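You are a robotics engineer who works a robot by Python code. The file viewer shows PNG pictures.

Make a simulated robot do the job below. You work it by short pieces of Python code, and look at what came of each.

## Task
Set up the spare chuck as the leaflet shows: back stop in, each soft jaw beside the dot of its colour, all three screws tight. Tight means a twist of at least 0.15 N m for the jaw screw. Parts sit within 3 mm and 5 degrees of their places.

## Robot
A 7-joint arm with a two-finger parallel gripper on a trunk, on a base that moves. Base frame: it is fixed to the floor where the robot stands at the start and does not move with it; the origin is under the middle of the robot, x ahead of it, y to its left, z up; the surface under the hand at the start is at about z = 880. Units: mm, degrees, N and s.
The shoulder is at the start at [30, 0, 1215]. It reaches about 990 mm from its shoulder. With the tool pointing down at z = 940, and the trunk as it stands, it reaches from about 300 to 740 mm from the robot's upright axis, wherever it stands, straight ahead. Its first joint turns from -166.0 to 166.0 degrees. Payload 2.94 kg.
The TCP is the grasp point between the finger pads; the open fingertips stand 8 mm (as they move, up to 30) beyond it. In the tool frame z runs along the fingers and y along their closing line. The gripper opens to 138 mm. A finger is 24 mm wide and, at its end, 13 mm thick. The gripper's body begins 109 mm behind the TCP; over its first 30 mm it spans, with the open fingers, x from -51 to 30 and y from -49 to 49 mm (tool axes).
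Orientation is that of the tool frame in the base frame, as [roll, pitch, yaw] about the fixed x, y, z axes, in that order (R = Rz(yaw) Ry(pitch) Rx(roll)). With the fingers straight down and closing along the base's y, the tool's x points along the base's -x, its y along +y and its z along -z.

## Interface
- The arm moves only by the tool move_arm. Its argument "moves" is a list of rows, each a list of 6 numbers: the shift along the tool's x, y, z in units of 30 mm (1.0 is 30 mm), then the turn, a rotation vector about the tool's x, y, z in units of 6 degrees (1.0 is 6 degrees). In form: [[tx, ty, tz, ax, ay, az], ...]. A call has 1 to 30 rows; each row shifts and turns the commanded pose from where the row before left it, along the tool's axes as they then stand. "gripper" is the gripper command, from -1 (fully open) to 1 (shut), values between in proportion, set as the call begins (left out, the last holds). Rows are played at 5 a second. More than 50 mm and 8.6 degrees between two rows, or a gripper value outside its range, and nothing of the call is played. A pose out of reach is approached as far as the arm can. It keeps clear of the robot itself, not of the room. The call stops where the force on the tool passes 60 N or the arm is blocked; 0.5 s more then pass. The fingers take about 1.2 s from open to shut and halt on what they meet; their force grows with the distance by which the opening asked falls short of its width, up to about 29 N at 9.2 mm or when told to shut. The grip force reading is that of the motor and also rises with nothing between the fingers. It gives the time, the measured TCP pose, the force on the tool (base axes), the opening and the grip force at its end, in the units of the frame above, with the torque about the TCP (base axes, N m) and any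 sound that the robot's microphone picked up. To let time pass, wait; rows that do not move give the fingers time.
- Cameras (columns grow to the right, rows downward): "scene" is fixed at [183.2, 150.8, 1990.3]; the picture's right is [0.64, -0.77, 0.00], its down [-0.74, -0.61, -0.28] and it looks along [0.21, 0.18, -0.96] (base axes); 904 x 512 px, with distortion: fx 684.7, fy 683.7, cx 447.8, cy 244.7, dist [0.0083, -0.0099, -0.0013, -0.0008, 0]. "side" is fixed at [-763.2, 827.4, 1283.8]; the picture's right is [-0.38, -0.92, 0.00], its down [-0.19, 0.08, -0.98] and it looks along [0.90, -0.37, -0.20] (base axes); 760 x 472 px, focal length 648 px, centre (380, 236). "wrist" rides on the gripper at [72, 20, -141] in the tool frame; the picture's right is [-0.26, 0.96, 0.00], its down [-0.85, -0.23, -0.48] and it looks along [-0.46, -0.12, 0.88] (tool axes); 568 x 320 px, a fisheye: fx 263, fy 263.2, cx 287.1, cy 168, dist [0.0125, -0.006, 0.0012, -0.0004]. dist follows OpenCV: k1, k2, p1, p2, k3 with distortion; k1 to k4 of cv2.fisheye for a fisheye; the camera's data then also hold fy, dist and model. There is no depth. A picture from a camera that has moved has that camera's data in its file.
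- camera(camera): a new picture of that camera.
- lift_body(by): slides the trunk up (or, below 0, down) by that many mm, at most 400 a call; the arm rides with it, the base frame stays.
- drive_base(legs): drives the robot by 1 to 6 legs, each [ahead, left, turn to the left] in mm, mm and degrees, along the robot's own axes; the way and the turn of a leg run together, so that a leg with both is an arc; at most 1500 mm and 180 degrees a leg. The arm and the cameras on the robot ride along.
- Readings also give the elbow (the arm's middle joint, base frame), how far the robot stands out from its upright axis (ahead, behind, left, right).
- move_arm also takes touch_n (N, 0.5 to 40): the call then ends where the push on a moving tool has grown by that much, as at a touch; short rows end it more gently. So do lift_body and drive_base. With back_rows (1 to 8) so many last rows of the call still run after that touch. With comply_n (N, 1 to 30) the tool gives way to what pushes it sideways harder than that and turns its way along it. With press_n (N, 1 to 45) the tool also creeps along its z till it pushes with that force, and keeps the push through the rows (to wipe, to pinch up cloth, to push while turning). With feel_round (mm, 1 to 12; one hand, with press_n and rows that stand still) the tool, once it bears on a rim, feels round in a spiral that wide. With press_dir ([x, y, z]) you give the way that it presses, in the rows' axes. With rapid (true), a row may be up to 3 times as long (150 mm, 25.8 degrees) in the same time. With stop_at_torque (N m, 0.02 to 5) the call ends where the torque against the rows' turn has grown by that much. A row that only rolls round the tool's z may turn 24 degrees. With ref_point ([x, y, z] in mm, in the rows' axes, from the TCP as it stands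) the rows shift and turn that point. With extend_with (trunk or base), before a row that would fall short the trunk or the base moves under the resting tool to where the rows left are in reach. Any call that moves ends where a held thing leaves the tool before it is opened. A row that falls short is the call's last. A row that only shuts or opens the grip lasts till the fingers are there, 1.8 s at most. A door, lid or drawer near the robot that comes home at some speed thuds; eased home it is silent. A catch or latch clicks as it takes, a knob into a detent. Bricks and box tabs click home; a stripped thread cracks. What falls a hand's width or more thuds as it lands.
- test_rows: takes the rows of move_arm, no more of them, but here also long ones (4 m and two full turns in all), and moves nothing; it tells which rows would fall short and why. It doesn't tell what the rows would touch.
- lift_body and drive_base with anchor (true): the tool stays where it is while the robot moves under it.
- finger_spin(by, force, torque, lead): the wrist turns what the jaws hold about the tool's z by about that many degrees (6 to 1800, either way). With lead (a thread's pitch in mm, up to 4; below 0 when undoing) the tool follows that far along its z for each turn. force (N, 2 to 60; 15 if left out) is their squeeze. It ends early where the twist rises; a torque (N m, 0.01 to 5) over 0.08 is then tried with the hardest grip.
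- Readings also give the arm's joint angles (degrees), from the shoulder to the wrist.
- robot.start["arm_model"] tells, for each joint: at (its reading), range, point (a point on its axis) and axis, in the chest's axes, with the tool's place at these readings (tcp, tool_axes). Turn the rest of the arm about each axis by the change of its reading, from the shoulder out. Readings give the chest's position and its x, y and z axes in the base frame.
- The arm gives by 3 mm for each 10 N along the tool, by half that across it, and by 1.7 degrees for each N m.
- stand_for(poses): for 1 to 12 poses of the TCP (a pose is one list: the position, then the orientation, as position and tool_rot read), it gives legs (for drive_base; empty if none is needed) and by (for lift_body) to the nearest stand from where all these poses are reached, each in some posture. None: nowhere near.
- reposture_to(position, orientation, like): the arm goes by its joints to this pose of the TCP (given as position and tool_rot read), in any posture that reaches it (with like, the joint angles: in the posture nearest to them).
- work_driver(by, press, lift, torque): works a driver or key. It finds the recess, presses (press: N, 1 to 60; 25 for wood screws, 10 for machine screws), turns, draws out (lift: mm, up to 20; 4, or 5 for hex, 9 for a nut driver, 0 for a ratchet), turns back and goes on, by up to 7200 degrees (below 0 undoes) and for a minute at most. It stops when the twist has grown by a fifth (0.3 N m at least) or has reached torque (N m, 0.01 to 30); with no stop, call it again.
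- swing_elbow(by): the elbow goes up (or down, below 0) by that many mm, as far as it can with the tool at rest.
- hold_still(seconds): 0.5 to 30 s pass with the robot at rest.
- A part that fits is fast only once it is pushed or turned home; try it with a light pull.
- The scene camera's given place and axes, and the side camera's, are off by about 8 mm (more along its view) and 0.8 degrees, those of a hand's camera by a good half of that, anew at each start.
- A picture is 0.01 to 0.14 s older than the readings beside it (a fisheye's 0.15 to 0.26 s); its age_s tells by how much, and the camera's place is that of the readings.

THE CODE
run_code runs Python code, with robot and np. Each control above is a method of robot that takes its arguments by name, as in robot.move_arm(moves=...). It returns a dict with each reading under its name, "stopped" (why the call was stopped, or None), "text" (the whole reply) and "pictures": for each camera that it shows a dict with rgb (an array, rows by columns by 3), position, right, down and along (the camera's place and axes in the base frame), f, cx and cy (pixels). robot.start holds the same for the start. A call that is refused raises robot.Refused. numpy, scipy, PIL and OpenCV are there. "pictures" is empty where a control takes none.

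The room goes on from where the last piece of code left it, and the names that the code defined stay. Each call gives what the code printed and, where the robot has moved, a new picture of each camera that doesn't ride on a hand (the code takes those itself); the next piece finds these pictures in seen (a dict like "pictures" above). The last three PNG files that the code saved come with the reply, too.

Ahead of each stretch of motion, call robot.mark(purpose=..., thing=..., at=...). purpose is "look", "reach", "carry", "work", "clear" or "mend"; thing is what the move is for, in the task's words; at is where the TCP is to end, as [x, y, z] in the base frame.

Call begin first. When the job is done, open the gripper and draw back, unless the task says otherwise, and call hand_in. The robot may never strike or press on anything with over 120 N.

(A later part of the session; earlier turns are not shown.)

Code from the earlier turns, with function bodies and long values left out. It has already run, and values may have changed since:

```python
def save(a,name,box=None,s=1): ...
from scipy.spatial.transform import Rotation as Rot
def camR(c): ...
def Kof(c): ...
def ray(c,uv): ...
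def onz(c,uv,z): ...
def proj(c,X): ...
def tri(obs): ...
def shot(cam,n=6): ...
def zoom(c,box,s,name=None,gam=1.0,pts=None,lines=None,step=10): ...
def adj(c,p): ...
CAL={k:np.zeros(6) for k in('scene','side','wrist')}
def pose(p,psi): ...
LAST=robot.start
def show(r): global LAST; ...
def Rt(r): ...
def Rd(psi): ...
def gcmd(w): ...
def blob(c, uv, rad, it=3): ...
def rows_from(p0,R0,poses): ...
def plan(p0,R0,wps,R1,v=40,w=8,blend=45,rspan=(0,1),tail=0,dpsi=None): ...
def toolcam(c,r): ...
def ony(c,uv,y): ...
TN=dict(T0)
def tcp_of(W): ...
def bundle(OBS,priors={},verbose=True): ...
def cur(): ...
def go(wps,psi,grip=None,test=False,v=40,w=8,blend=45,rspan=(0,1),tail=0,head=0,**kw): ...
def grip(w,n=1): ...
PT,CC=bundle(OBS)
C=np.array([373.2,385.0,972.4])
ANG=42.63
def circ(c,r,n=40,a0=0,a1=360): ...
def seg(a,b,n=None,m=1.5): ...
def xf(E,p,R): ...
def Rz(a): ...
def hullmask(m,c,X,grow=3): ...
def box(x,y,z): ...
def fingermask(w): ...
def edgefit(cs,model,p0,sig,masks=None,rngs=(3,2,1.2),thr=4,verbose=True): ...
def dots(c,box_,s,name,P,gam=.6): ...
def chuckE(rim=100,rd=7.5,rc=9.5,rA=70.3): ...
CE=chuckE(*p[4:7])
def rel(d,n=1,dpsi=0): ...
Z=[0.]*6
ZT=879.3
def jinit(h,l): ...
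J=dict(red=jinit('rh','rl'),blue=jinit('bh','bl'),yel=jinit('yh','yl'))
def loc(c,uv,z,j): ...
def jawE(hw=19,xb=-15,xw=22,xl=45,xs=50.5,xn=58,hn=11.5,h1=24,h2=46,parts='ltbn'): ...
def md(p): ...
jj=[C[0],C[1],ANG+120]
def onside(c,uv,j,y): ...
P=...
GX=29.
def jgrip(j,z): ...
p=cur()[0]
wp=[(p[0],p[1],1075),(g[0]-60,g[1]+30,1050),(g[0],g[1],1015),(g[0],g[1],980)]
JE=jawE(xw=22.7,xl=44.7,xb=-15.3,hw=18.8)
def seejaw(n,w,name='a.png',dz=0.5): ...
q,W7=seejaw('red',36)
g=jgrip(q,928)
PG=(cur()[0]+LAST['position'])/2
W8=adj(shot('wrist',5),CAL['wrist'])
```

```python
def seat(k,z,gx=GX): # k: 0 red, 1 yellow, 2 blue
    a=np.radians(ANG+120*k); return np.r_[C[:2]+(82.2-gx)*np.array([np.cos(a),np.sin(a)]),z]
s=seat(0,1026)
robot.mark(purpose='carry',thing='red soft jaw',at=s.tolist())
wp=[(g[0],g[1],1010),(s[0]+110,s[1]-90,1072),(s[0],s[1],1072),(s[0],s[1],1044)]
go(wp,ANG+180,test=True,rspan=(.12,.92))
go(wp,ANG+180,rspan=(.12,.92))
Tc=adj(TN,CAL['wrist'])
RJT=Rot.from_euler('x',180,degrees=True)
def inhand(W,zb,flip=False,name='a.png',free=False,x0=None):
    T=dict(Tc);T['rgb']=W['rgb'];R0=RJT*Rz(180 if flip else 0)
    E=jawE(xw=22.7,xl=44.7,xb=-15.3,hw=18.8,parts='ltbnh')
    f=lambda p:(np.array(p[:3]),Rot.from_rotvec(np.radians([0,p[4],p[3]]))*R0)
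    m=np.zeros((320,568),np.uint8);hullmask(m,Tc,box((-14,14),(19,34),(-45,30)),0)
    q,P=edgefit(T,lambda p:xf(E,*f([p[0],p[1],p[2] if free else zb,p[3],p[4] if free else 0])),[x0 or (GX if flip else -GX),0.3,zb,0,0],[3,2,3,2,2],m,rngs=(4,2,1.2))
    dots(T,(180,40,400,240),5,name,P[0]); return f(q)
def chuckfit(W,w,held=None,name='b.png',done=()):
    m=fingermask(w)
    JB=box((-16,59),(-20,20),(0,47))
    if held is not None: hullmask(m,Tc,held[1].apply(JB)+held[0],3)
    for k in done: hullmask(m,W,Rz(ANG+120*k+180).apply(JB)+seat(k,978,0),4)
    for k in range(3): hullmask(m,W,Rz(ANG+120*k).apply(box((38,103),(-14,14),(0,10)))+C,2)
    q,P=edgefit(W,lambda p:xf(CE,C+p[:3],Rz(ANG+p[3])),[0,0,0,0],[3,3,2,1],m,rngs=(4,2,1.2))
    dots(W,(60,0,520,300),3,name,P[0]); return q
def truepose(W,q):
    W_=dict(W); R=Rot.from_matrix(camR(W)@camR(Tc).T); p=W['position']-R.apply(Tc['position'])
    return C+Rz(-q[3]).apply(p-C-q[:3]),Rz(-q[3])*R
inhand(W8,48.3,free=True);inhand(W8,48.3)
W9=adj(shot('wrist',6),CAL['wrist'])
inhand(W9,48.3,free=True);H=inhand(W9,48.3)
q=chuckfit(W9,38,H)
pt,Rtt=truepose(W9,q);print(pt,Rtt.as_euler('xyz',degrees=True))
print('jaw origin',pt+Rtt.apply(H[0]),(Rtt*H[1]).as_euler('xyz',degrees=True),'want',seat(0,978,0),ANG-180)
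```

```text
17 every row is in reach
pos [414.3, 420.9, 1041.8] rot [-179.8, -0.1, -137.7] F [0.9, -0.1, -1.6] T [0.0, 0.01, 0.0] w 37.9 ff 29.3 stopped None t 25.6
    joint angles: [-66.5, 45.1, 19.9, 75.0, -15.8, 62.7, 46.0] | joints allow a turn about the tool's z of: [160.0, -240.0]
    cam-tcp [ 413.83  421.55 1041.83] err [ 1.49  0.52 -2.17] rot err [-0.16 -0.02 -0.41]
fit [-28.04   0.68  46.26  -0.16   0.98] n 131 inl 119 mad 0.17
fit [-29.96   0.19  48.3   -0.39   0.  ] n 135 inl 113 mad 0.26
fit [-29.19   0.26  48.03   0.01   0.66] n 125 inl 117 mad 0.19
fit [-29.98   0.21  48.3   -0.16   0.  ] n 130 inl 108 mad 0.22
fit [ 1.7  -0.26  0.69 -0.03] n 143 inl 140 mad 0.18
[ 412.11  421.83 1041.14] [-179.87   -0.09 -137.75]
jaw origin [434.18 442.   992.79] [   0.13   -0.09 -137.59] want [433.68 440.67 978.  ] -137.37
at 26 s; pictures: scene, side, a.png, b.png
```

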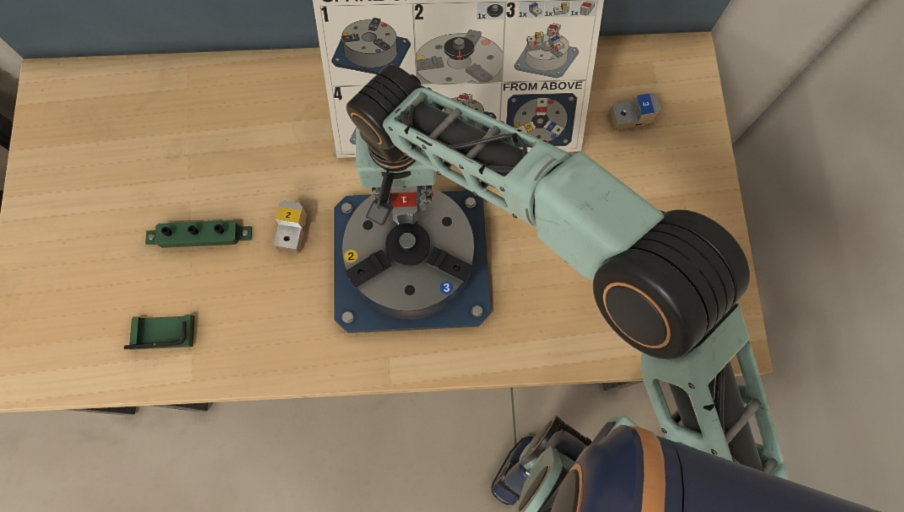

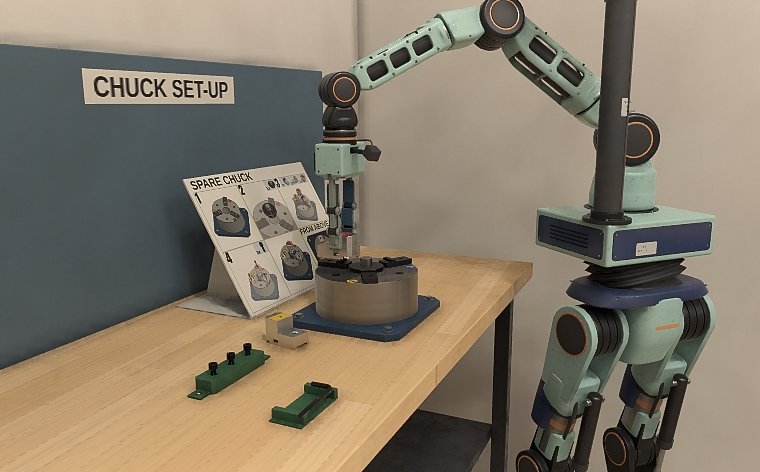

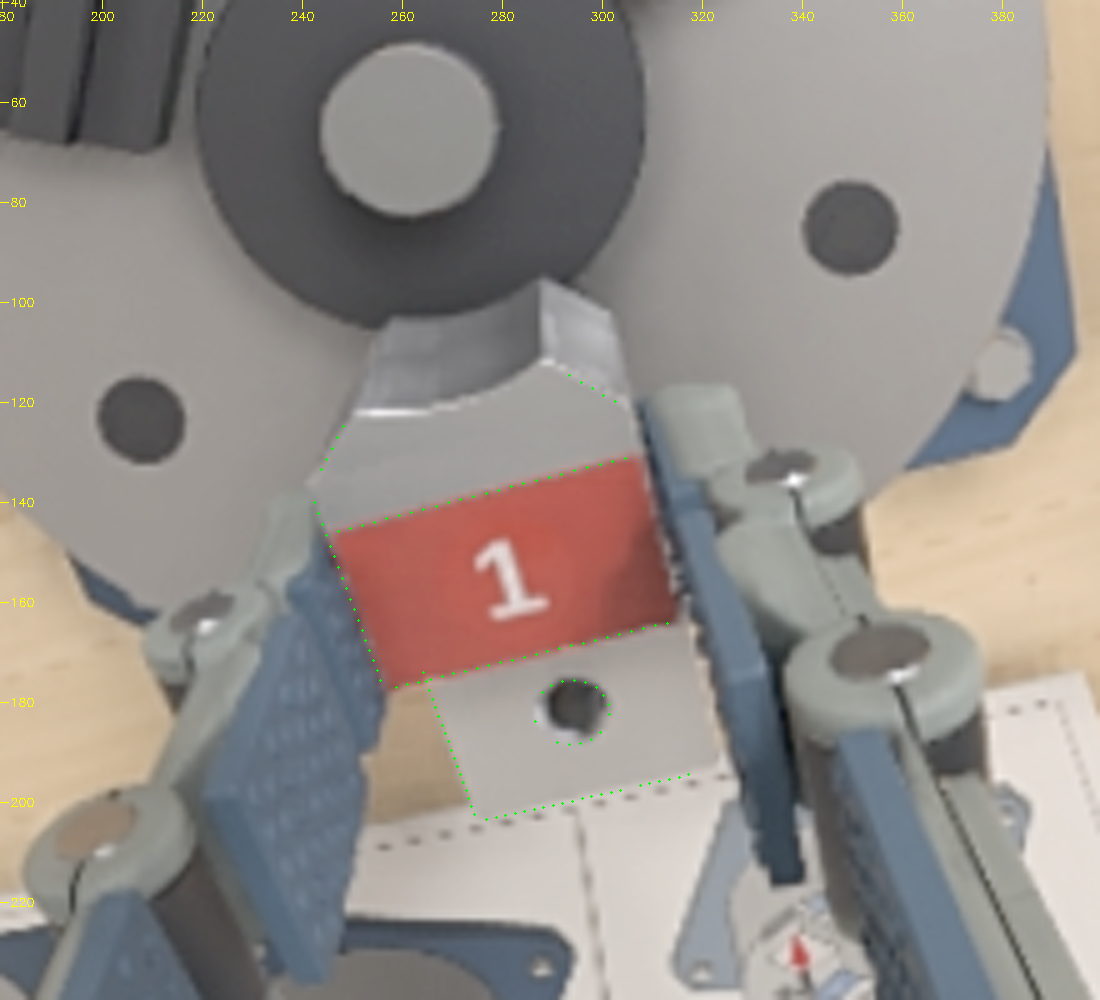

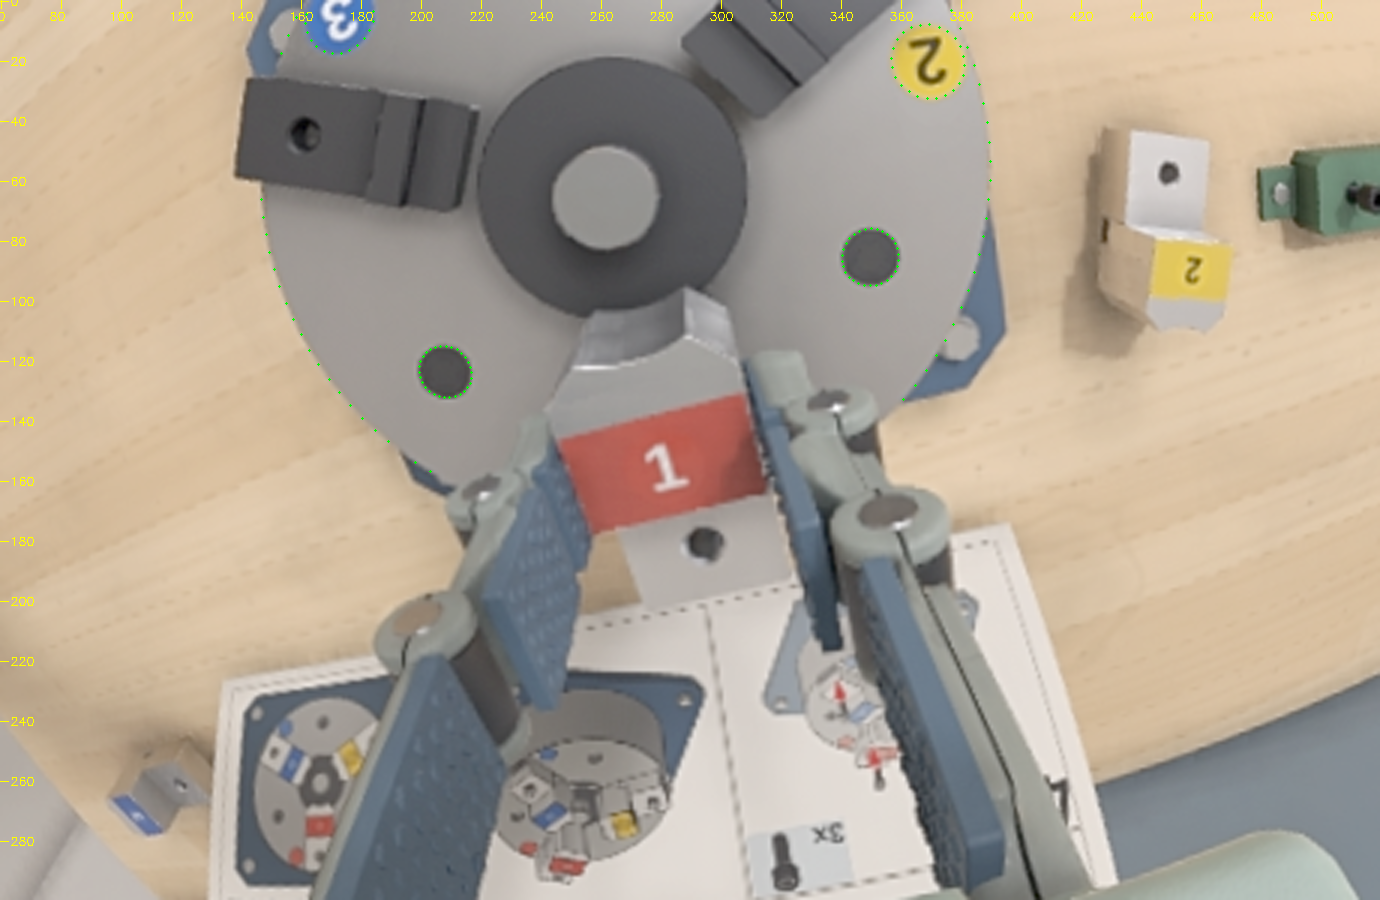

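```python
def check(k,zb,flip=False,done=()):
    W=adj(shot('wrist',5),CAL['wrist'])
    Hf=inhand(W,zb,flip,free=True);H=inhand(W,zb,flip)
    q=chuckfit(W,38,H,done=done);pt,Rtt=truepose(W,q)
    o=pt+Rtt.apply(H[0]);e=o-seat(k,978,0);ya=((Rtt*H[1]).as_euler('xyz',degrees=True)[2]-(ANG+120*k+180)+180)%360-180
    print('tcp',pt,'jaw origin',o,'err',e,'err(radial,tang)',Rz(-ANG-120*k).apply(e)[:2],'yaw err',round(ya,2),'tilt',(Rtt*H[1]).as_euler('xyz',degrees=True)[:2],'free err',pt+Rtt.apply(Hf[0])-seat(k,978,0))
    return e,ya
r=show(robot.move_arm(moves=rel((-0.2,-1.0,0),dpsi=0.2)+[Z]*8,press_n=8))
e,ya=check(0,48.3)
D=shot('side',4);zoom(D,(300,200,420,300),9,'c.png',0.6)
```

```text
pos [413.4, 420.8, 1025.0] rot [-179.9, 0.1, -137.1] F [-0.5, -1.1, 5.7] T [-0.04, 0.03, -0.04] w 37.9 ff 29.0 stopped None t 27.5
    mean force: [0.25, -0.31, 1.35] | joint angles: [-66.6, 46.2, 19.6, 76.1, -16.2, 60.5, 45.8] | joints allow a turn about the tool's z of: [160.0, -240.0]
fit [-28.94   0.46  47.27  -0.     0.56] n 127 inl 119 mad 0.18
fit [-29.92   0.21  48.3   -0.14   0.  ] n 129 inl 117 mad 0.2
fit [0.21 0.36 2.13 0.01] n 141 inl 140 mad 0.11
tcp [ 412.11  420.34 1024.5 ] jaw origin [434.04 440.82 976.25] err [ 0.36  0.15 -1.75] err(radial,tang) [ 0.36 -0.13] yaw err 0.21 tilt [0.03 0.09] free err [-0.53 -0.33 -0.73]
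at 28 s; pictures: scene, side, a.png, b.png, c.png
```

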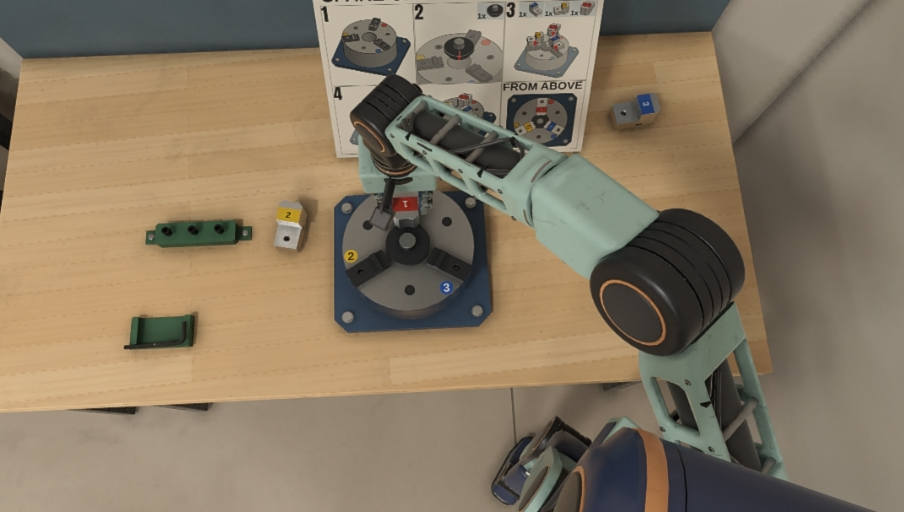

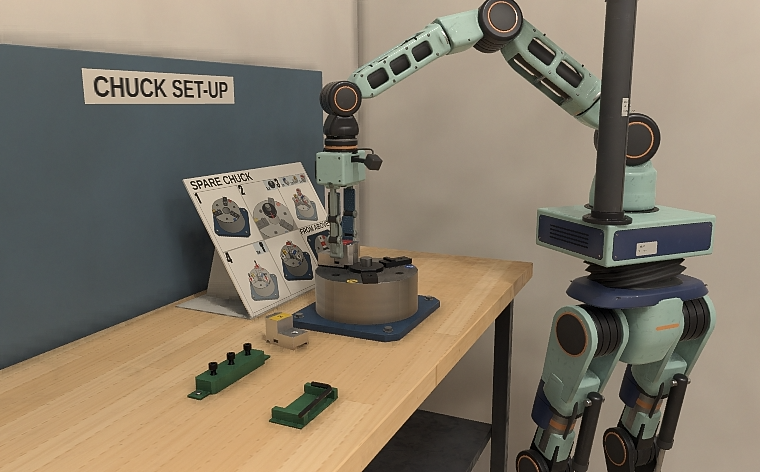

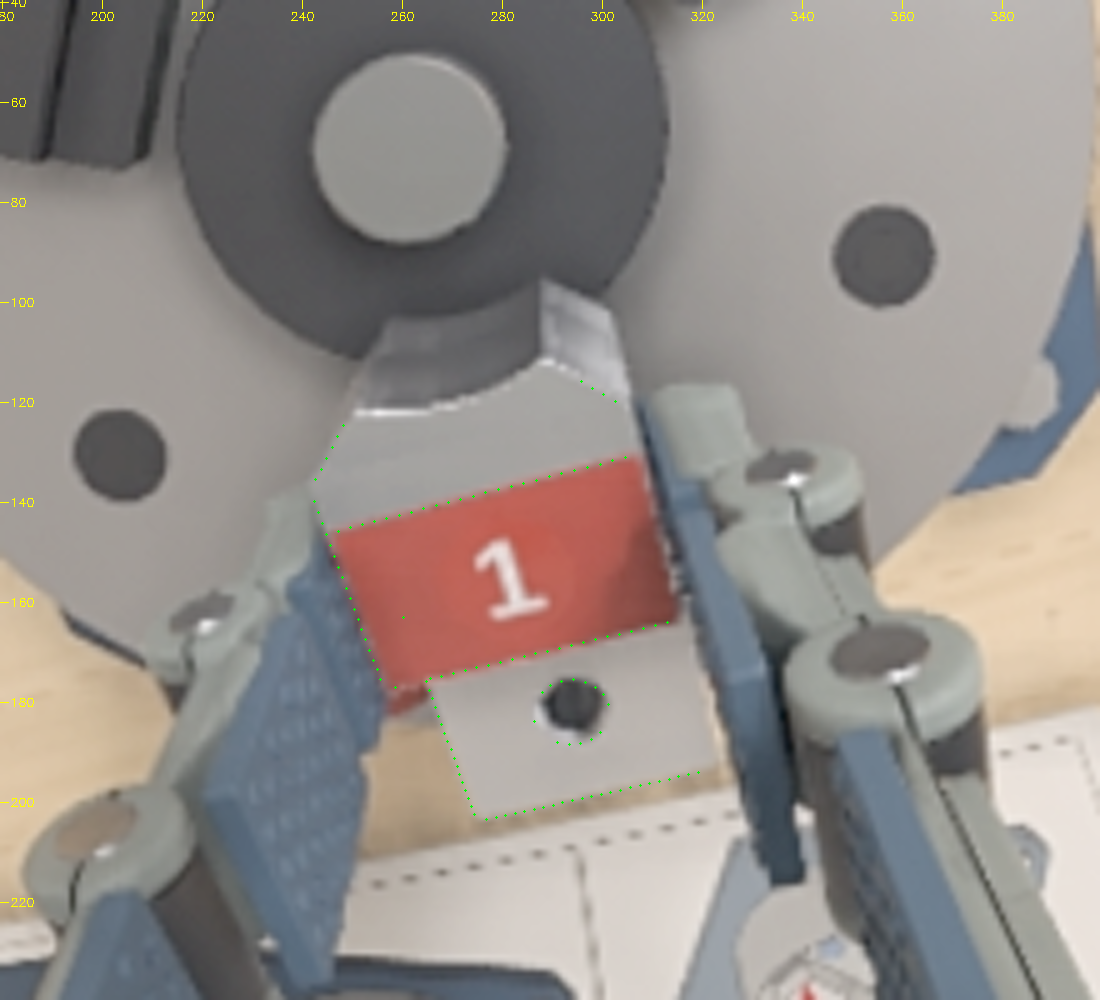

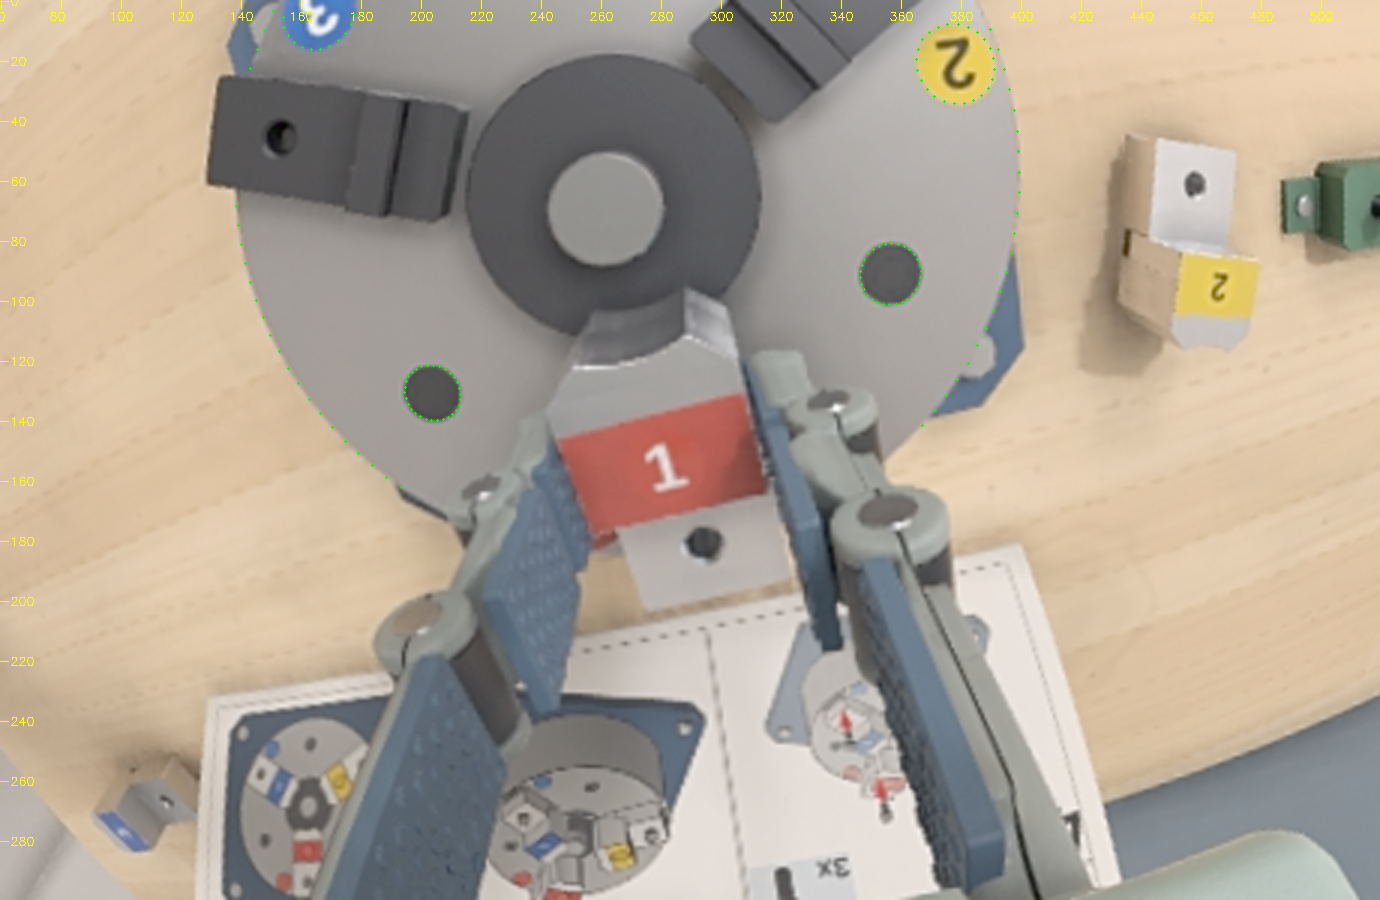

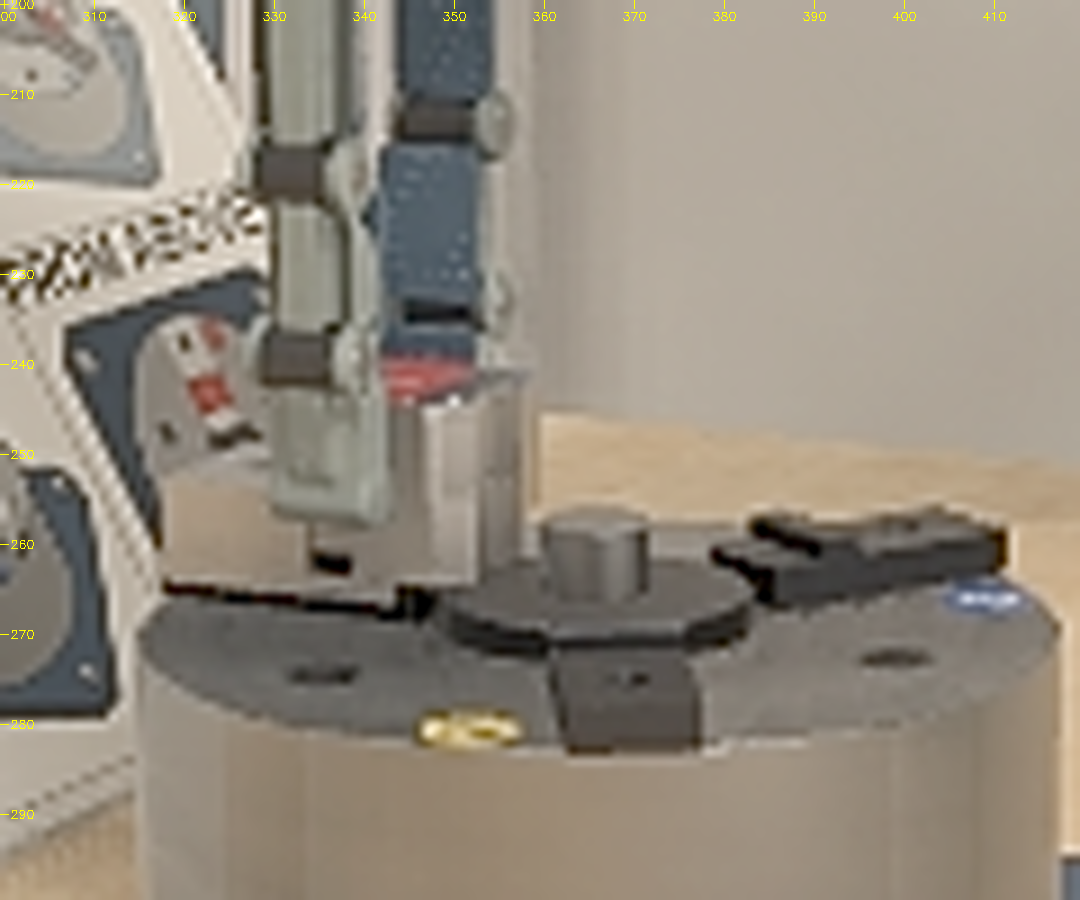

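```python
tv=np.array([np.sin(np.radians(ANG)),-np.cos(np.radians(ANG)),0]);nv=np.array([np.cos(np.radians(ANG)),np.sin(np.radians(ANG)),0])
def tn(t,n,z): return t*tv+n*nv+[0,0,z]
robot.mark(purpose='clear',thing='red soft jaw',at=[s[0],s[1],1090])
grip(56)
g=jgrip(J['blue'],928)
robot.mark(purpose='reach',thing='blue soft jaw',at=g.tolist())
p=cur()[0]
wp=[(p[0],p[1],1105),tn(330,715,1075),(g[0],g[1],1020),(g[0],g[1],984)]
go(wp,J['blue'][2]+180,test=True,rspan=(.1,.92))
go(wp,J['blue'][2]+180,rspan=(.1,.92))
q,W10=seejaw('blue',56)
print(J['blue'])
```

```text
pos [413.4, 420.8, 1025.0] rot [-179.9, 0.0, -137.1] F [0.5, 0.1, 0.3] T [-0.02, -0.03, 0.0] w 55.5 ff 0.1 stopped None t 28.7
    mean force: [-0.26, -0.02, -0.2] | joint angles: [-66.6, 46.1, 19.6, 76.2, -16.2, 60.5, 45.8] | joints allow a turn about the tool's z of: [160.0, -240.0]
17 every row is in reach
pos [828.3, 251.3, 979.3] rot [-179.9, -0.1, 139.8] F [-0.4, 0.3, 0.1] T [-0.02, 0.0, -0.01] w 55.5 ff 0.0 stopped None t 32.5
    joint angles: [-38.2, 63.8, -1.0, 47.0, 1.0, 69.3, 77.6] | joints allow a turn about the tool's z of: [100.0, -270.0]
    cam-tcp [827.61 252.33 978.8 ] err [ 0.82 -0.71 -5.2 ] rot err [0.03 0.23 0.15]
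fit [805.76 272.27 -40.37] n 168 inl 136 mad 0.21
[np.float64(804.7108136696684), np.float64(271.83386882263176), np.float64(-40.4123096436517)]
at 33 s; pictures: scene, side, a.png
```

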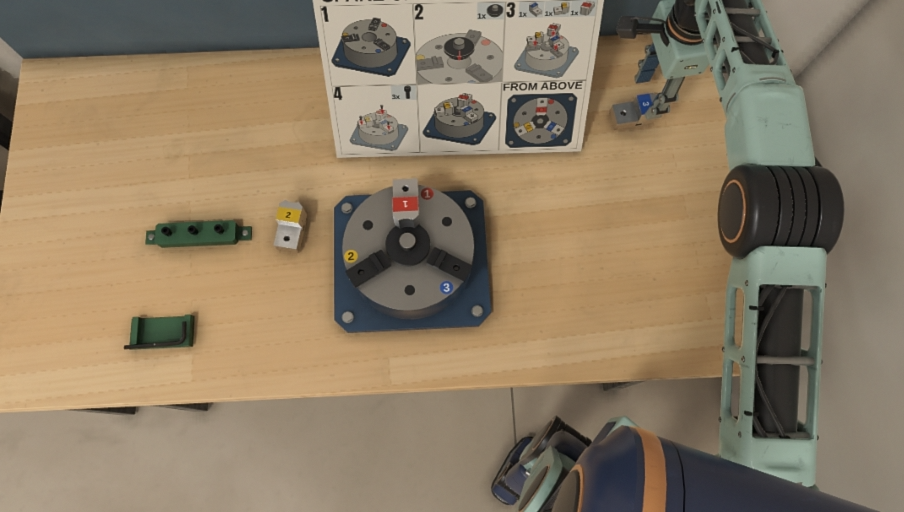

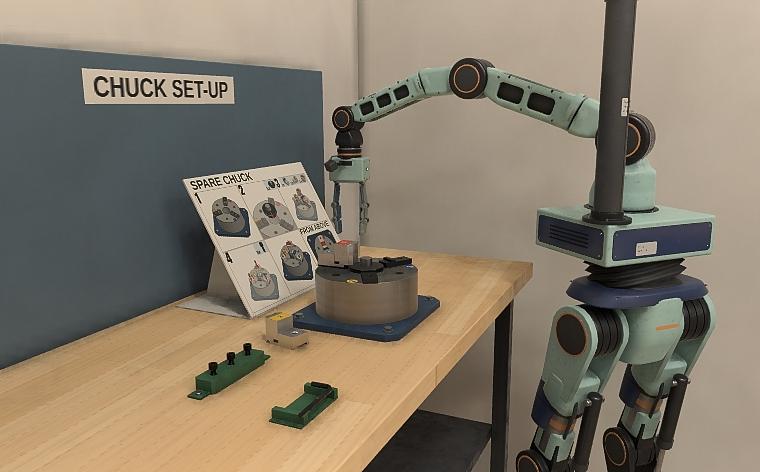

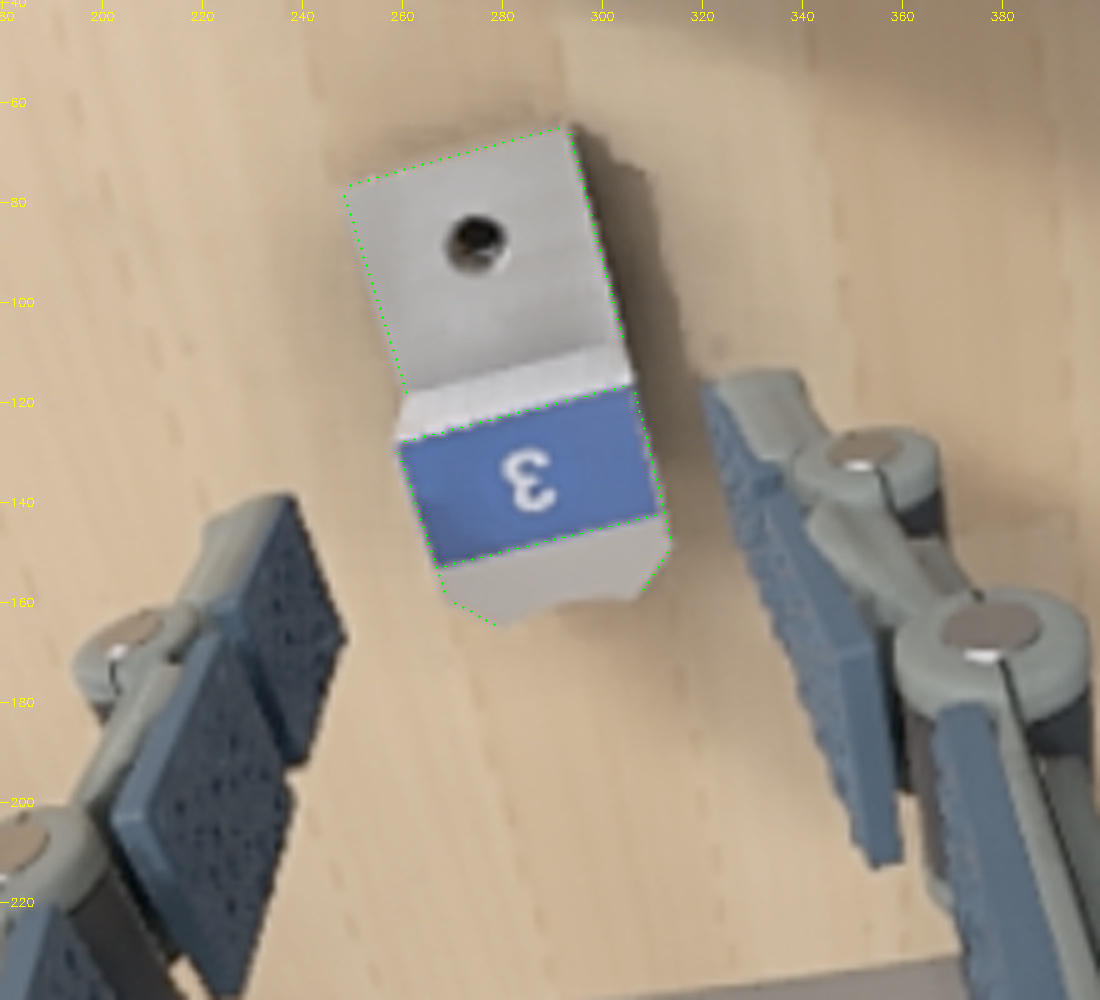

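```python
Sc=adj(seen['scene'],CAL['scene']);Dc=adj(seen['side'],CAL['side'])
TNm=np.array([tv,nv,[0,0,1]])
X=tri([(Sc,np.array((627,27))),(Dc,np.array((331,165)))]);print('camera body',TNm@X[0],X[1])
for uv in[(616.5,28),(620,17),(637,17)]:print(TNm@onz(Sc,uv,X[0][2]))
print('leaflet BR',TNm@onz(Sc,(583.5,152),882))
for uv in[(603,0),(600,27),(597,50)]:
    d=ray(Sc,uv);o=Sc['position'];N=nv*264-np.array([0,0,143.]);X=o+d*((tn(0,725,882)-o)@N)/(d@N);print('edge',TNm@X)
```

```text
camera body [ 293.59  790.02 1139.16] [array([0.1, 0.3]), array([-0.2, -0.1])]
[ 278.56  789.56 1139.16]
[ 285.54  807.01 1139.16]
[ 309.48  805.92 1139.16]
leaflet BR [274.9  715.54 882.  ]
edge [ 271.52  851.95 1116.38]
edge [ 273.1   831.77 1079.11]
edge [ 273.82  813.59 1045.55]
at 33 s; pictures: none, as the robot has not moved
```

```python
g=jgrip((np.array(q)+J['blue'])/2,928.5)
go([g],139.6,v=20)
z1=[cur()[0][2],LAST['position'][2]]
grip(0)
z1+=[cur()[0][2],LAST['position'][2]];zb=np.mean(z1)-880.3;print(zb)
W11=adj(shot('wrist',4),CAL['wrist']);inhand(W11,zb,True,free=True)
assert 36<LAST['gripper_width']<40
s=seat(2,1025)
robot.mark(purpose='carry',thing='blue soft jaw',at=s.tolist())
wp=[(g[0],g[1],985),tn(330,660,1050),s+[85,-25,55],(s[0],s[1],1075),(s[0],s[1],1044)]
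go(wp,ANG+240,test=True,rspan=(.08,.92))
go(wp,ANG+240,rspan=(.08,.92))
e,ya=check(2,zb,True,done=(0,))
```

```text
pos [828.3, 254.3, 927.8] rot [179.9, 0.2, 139.5] F [1.2, -0.3, 0.2] T [0.03, 0.04, 0.0] w 55.5 ff 0.0 stopped None t 33.8
    joint angles: [-38.6, 67.9, -1.3, 47.4, 1.0, 64.7, 78.1] | joints allow a turn about the tool's z of: [100.0, -270.0]
    cam-tcp [828.81 253.89 928.34] err [ 1.48  0.63 -0.16] rot err [-0.1  -0.18 -0.16]
pos [828.1, 254.2, 927.9] rot [179.9, 0.2, 139.5] F [-0.1, 0.0, -0.3] T [-0.01, -0.04, 0.0] w 37.8 ff 29.0 stopped None t 34.5
    mean force: [0.13, -0.03, 0.29] | joint angles: [-38.5, 67.9, -1.3, 47.4, 1.0, 64.7, 78.1] | joints allow a turn about the tool's z of: [100.0, -270.0]
47.84436032292035
fit [29.18  0.21 47.66 -0.34 -0.13] n 141 inl 120 mad 0.24
24 every row is in reach
pos [384.4, 332.0, 1042.5] rot [180.0, -0.2, -77.3] F [0.3, 0.3, -1.4] T [0.01, 0.0, -0.02] w 37.8 ff 28.6 stopped None t 39.7
    joint angles: [-53.6, 34.7, 35.1, 98.9, -23.8, 54.2, -4.7] | joints allow a turn about the tool's z of: [210.0, -190.0]
    cam-tcp [ 384.87  332.38 1043.35] err [ 0.04 -0.71 -0.65] rot err [-0.27  0.08  0.09]
fit [29.17  0.12 47.55 -0.34 -0.15] n 142 inl 124 mad 0.19
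fit [29.13  0.03 47.84 -0.3   0.  ] n 144 inl 127 mad 0.19
fit [ 2.36 -0.35  0.86 -0.03] n 127 inl 124 mad 0.11
tcp [ 382.54  332.73 1042.48] jaw origin [388.88 304.09 994.76] err [-2.3  -0.7  16.76] err(radial,tang) [ 0.18 -2.4 ] yaw err 0.42 tilt [0.14 0.24] free err [-2.38 -0.76 17.06]
at 40 s; pictures: scene, side, a.png, b.png
```

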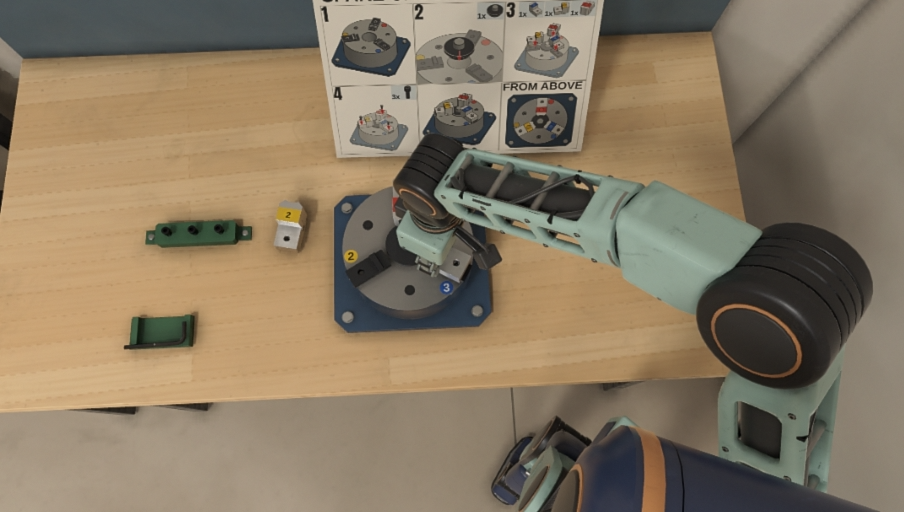

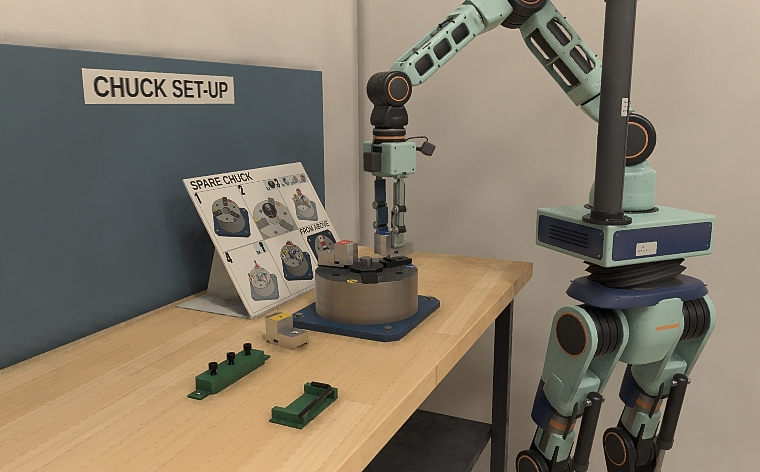

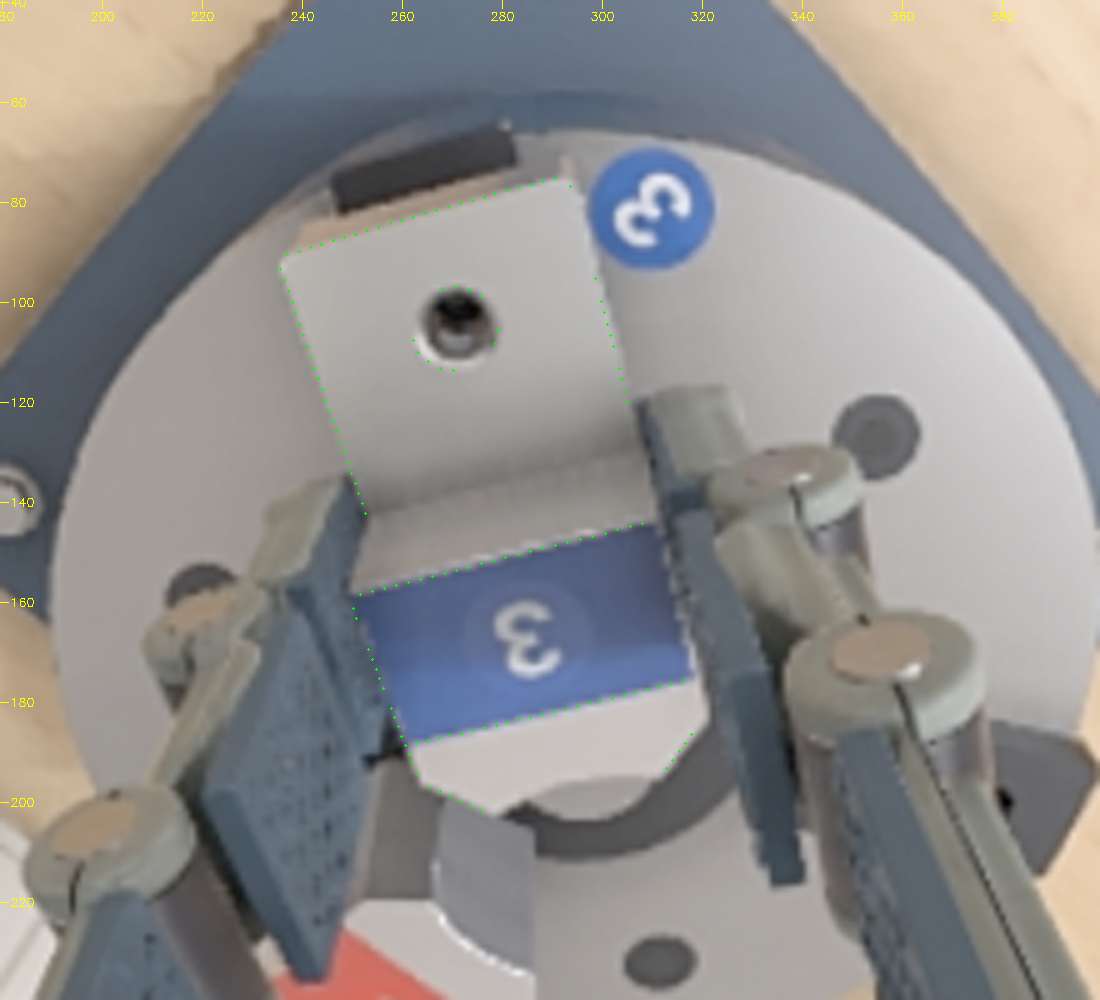

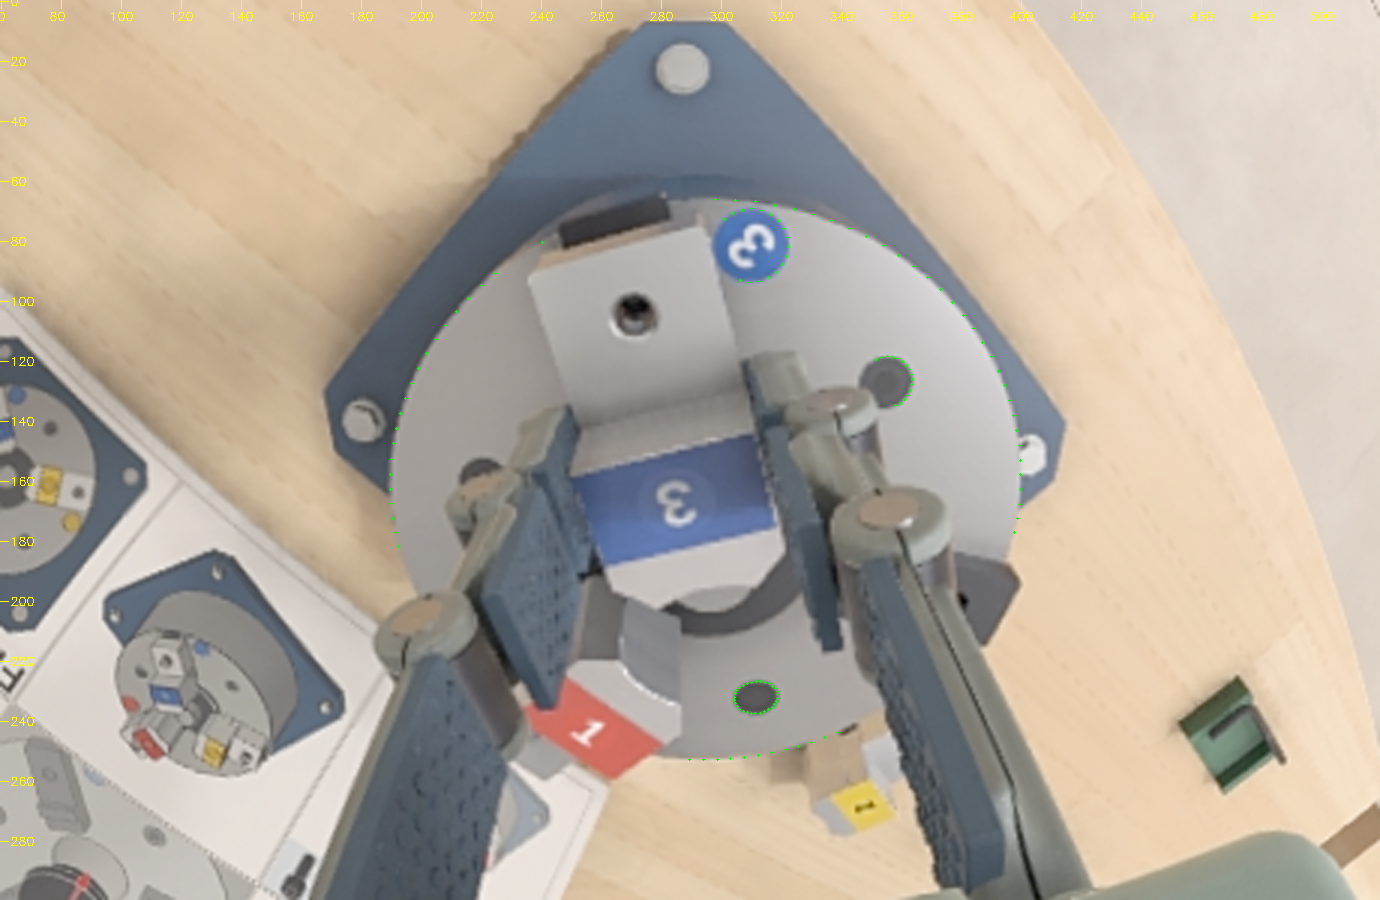

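```python
r=show(robot.move_arm(moves=rel((-e[0],-e[1],-6),2,dpsi=-ya)))
e,ya=check(2,zb,True,done=(0,))
assert np.hypot(*e[:2])<1.5
r=show(robot.move_arm(moves=rel((-e[0],-e[1],0))+[Z]*6,press_n=8))
e,ya=check(2,zb,True,done=(0,))
D=shot('side',4);zoom(D,(300,200,430,300),9,'c.png',0.6)
```

```text
pos [386.9, 332.7, 1036.7] rot [179.9, 0.0, -77.7] F [0.1, 0.6, -1.8] T [0.02, 0.04, -0.01] w 37.8 ff 28.9 stopped None t 40.4
    joint angles: [-53.8, 35.3, 34.6, 98.8, -24.1, 53.6, -4.2] | joints allow a turn about the tool's z of: [210.0, -190.0]
fit [31.87  0.82 44.19 -0.09  1.79] n 122 inl 115 mad 0.16
fit [29.14  0.05 47.84 -0.29  0.  ] n 149 inl 123 mad 0.19
fit [ 2.21 -2.   -0.48 -0.52] n 131 inl 130 mad 0.13
tcp [ 384.44  333.96 1037.43] jaw origin [390.65 305.3  989.7 ] err [-0.53  0.51 11.7 ] err(radial,tang) [-0.61 -0.4 ] yaw err 0.34 tilt [0.22 0.22] free err [-0.66 -2.3  15.36]
pos [387.3, 332.5, 1025.5] rot [180.0, 0.2, -77.6] F [0.1, -1.5, 7.3] T [0.04, 0.02, 0.03] w 37.8 ff 29.3 stopped None t 42.0
    mean force: [0.22, -0.54, 1.41] | joint angles: [-54.1, 36.3, 34.0, 99.5, -24.9, 51.9, -3.7] | joints allow a turn about the tool's z of: [210.0, -190.0]
fit [29.2   0.14 47.49 -0.25 -0.2 ] n 144 inl 127 mad 0.2
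fit [29.17  0.03 47.84 -0.17  0.  ] n 142 inl 125 mad 0.18
fit [ 1.45 -1.24  0.68  0.06] n 132 inl 127 mad 0.12
tcp [ 385.16  333.29 1024.34] jaw origin [391.31 304.73 976.52] err [ 0.14 -0.06 -1.48] err(radial,tang) [0.09 0.12] yaw err -0.2 tilt [0.03 0.06] free err [ 0.04 -0.11 -1.12]
at 42 s; pictures: scene, side, a.png, b.png, c.png
```

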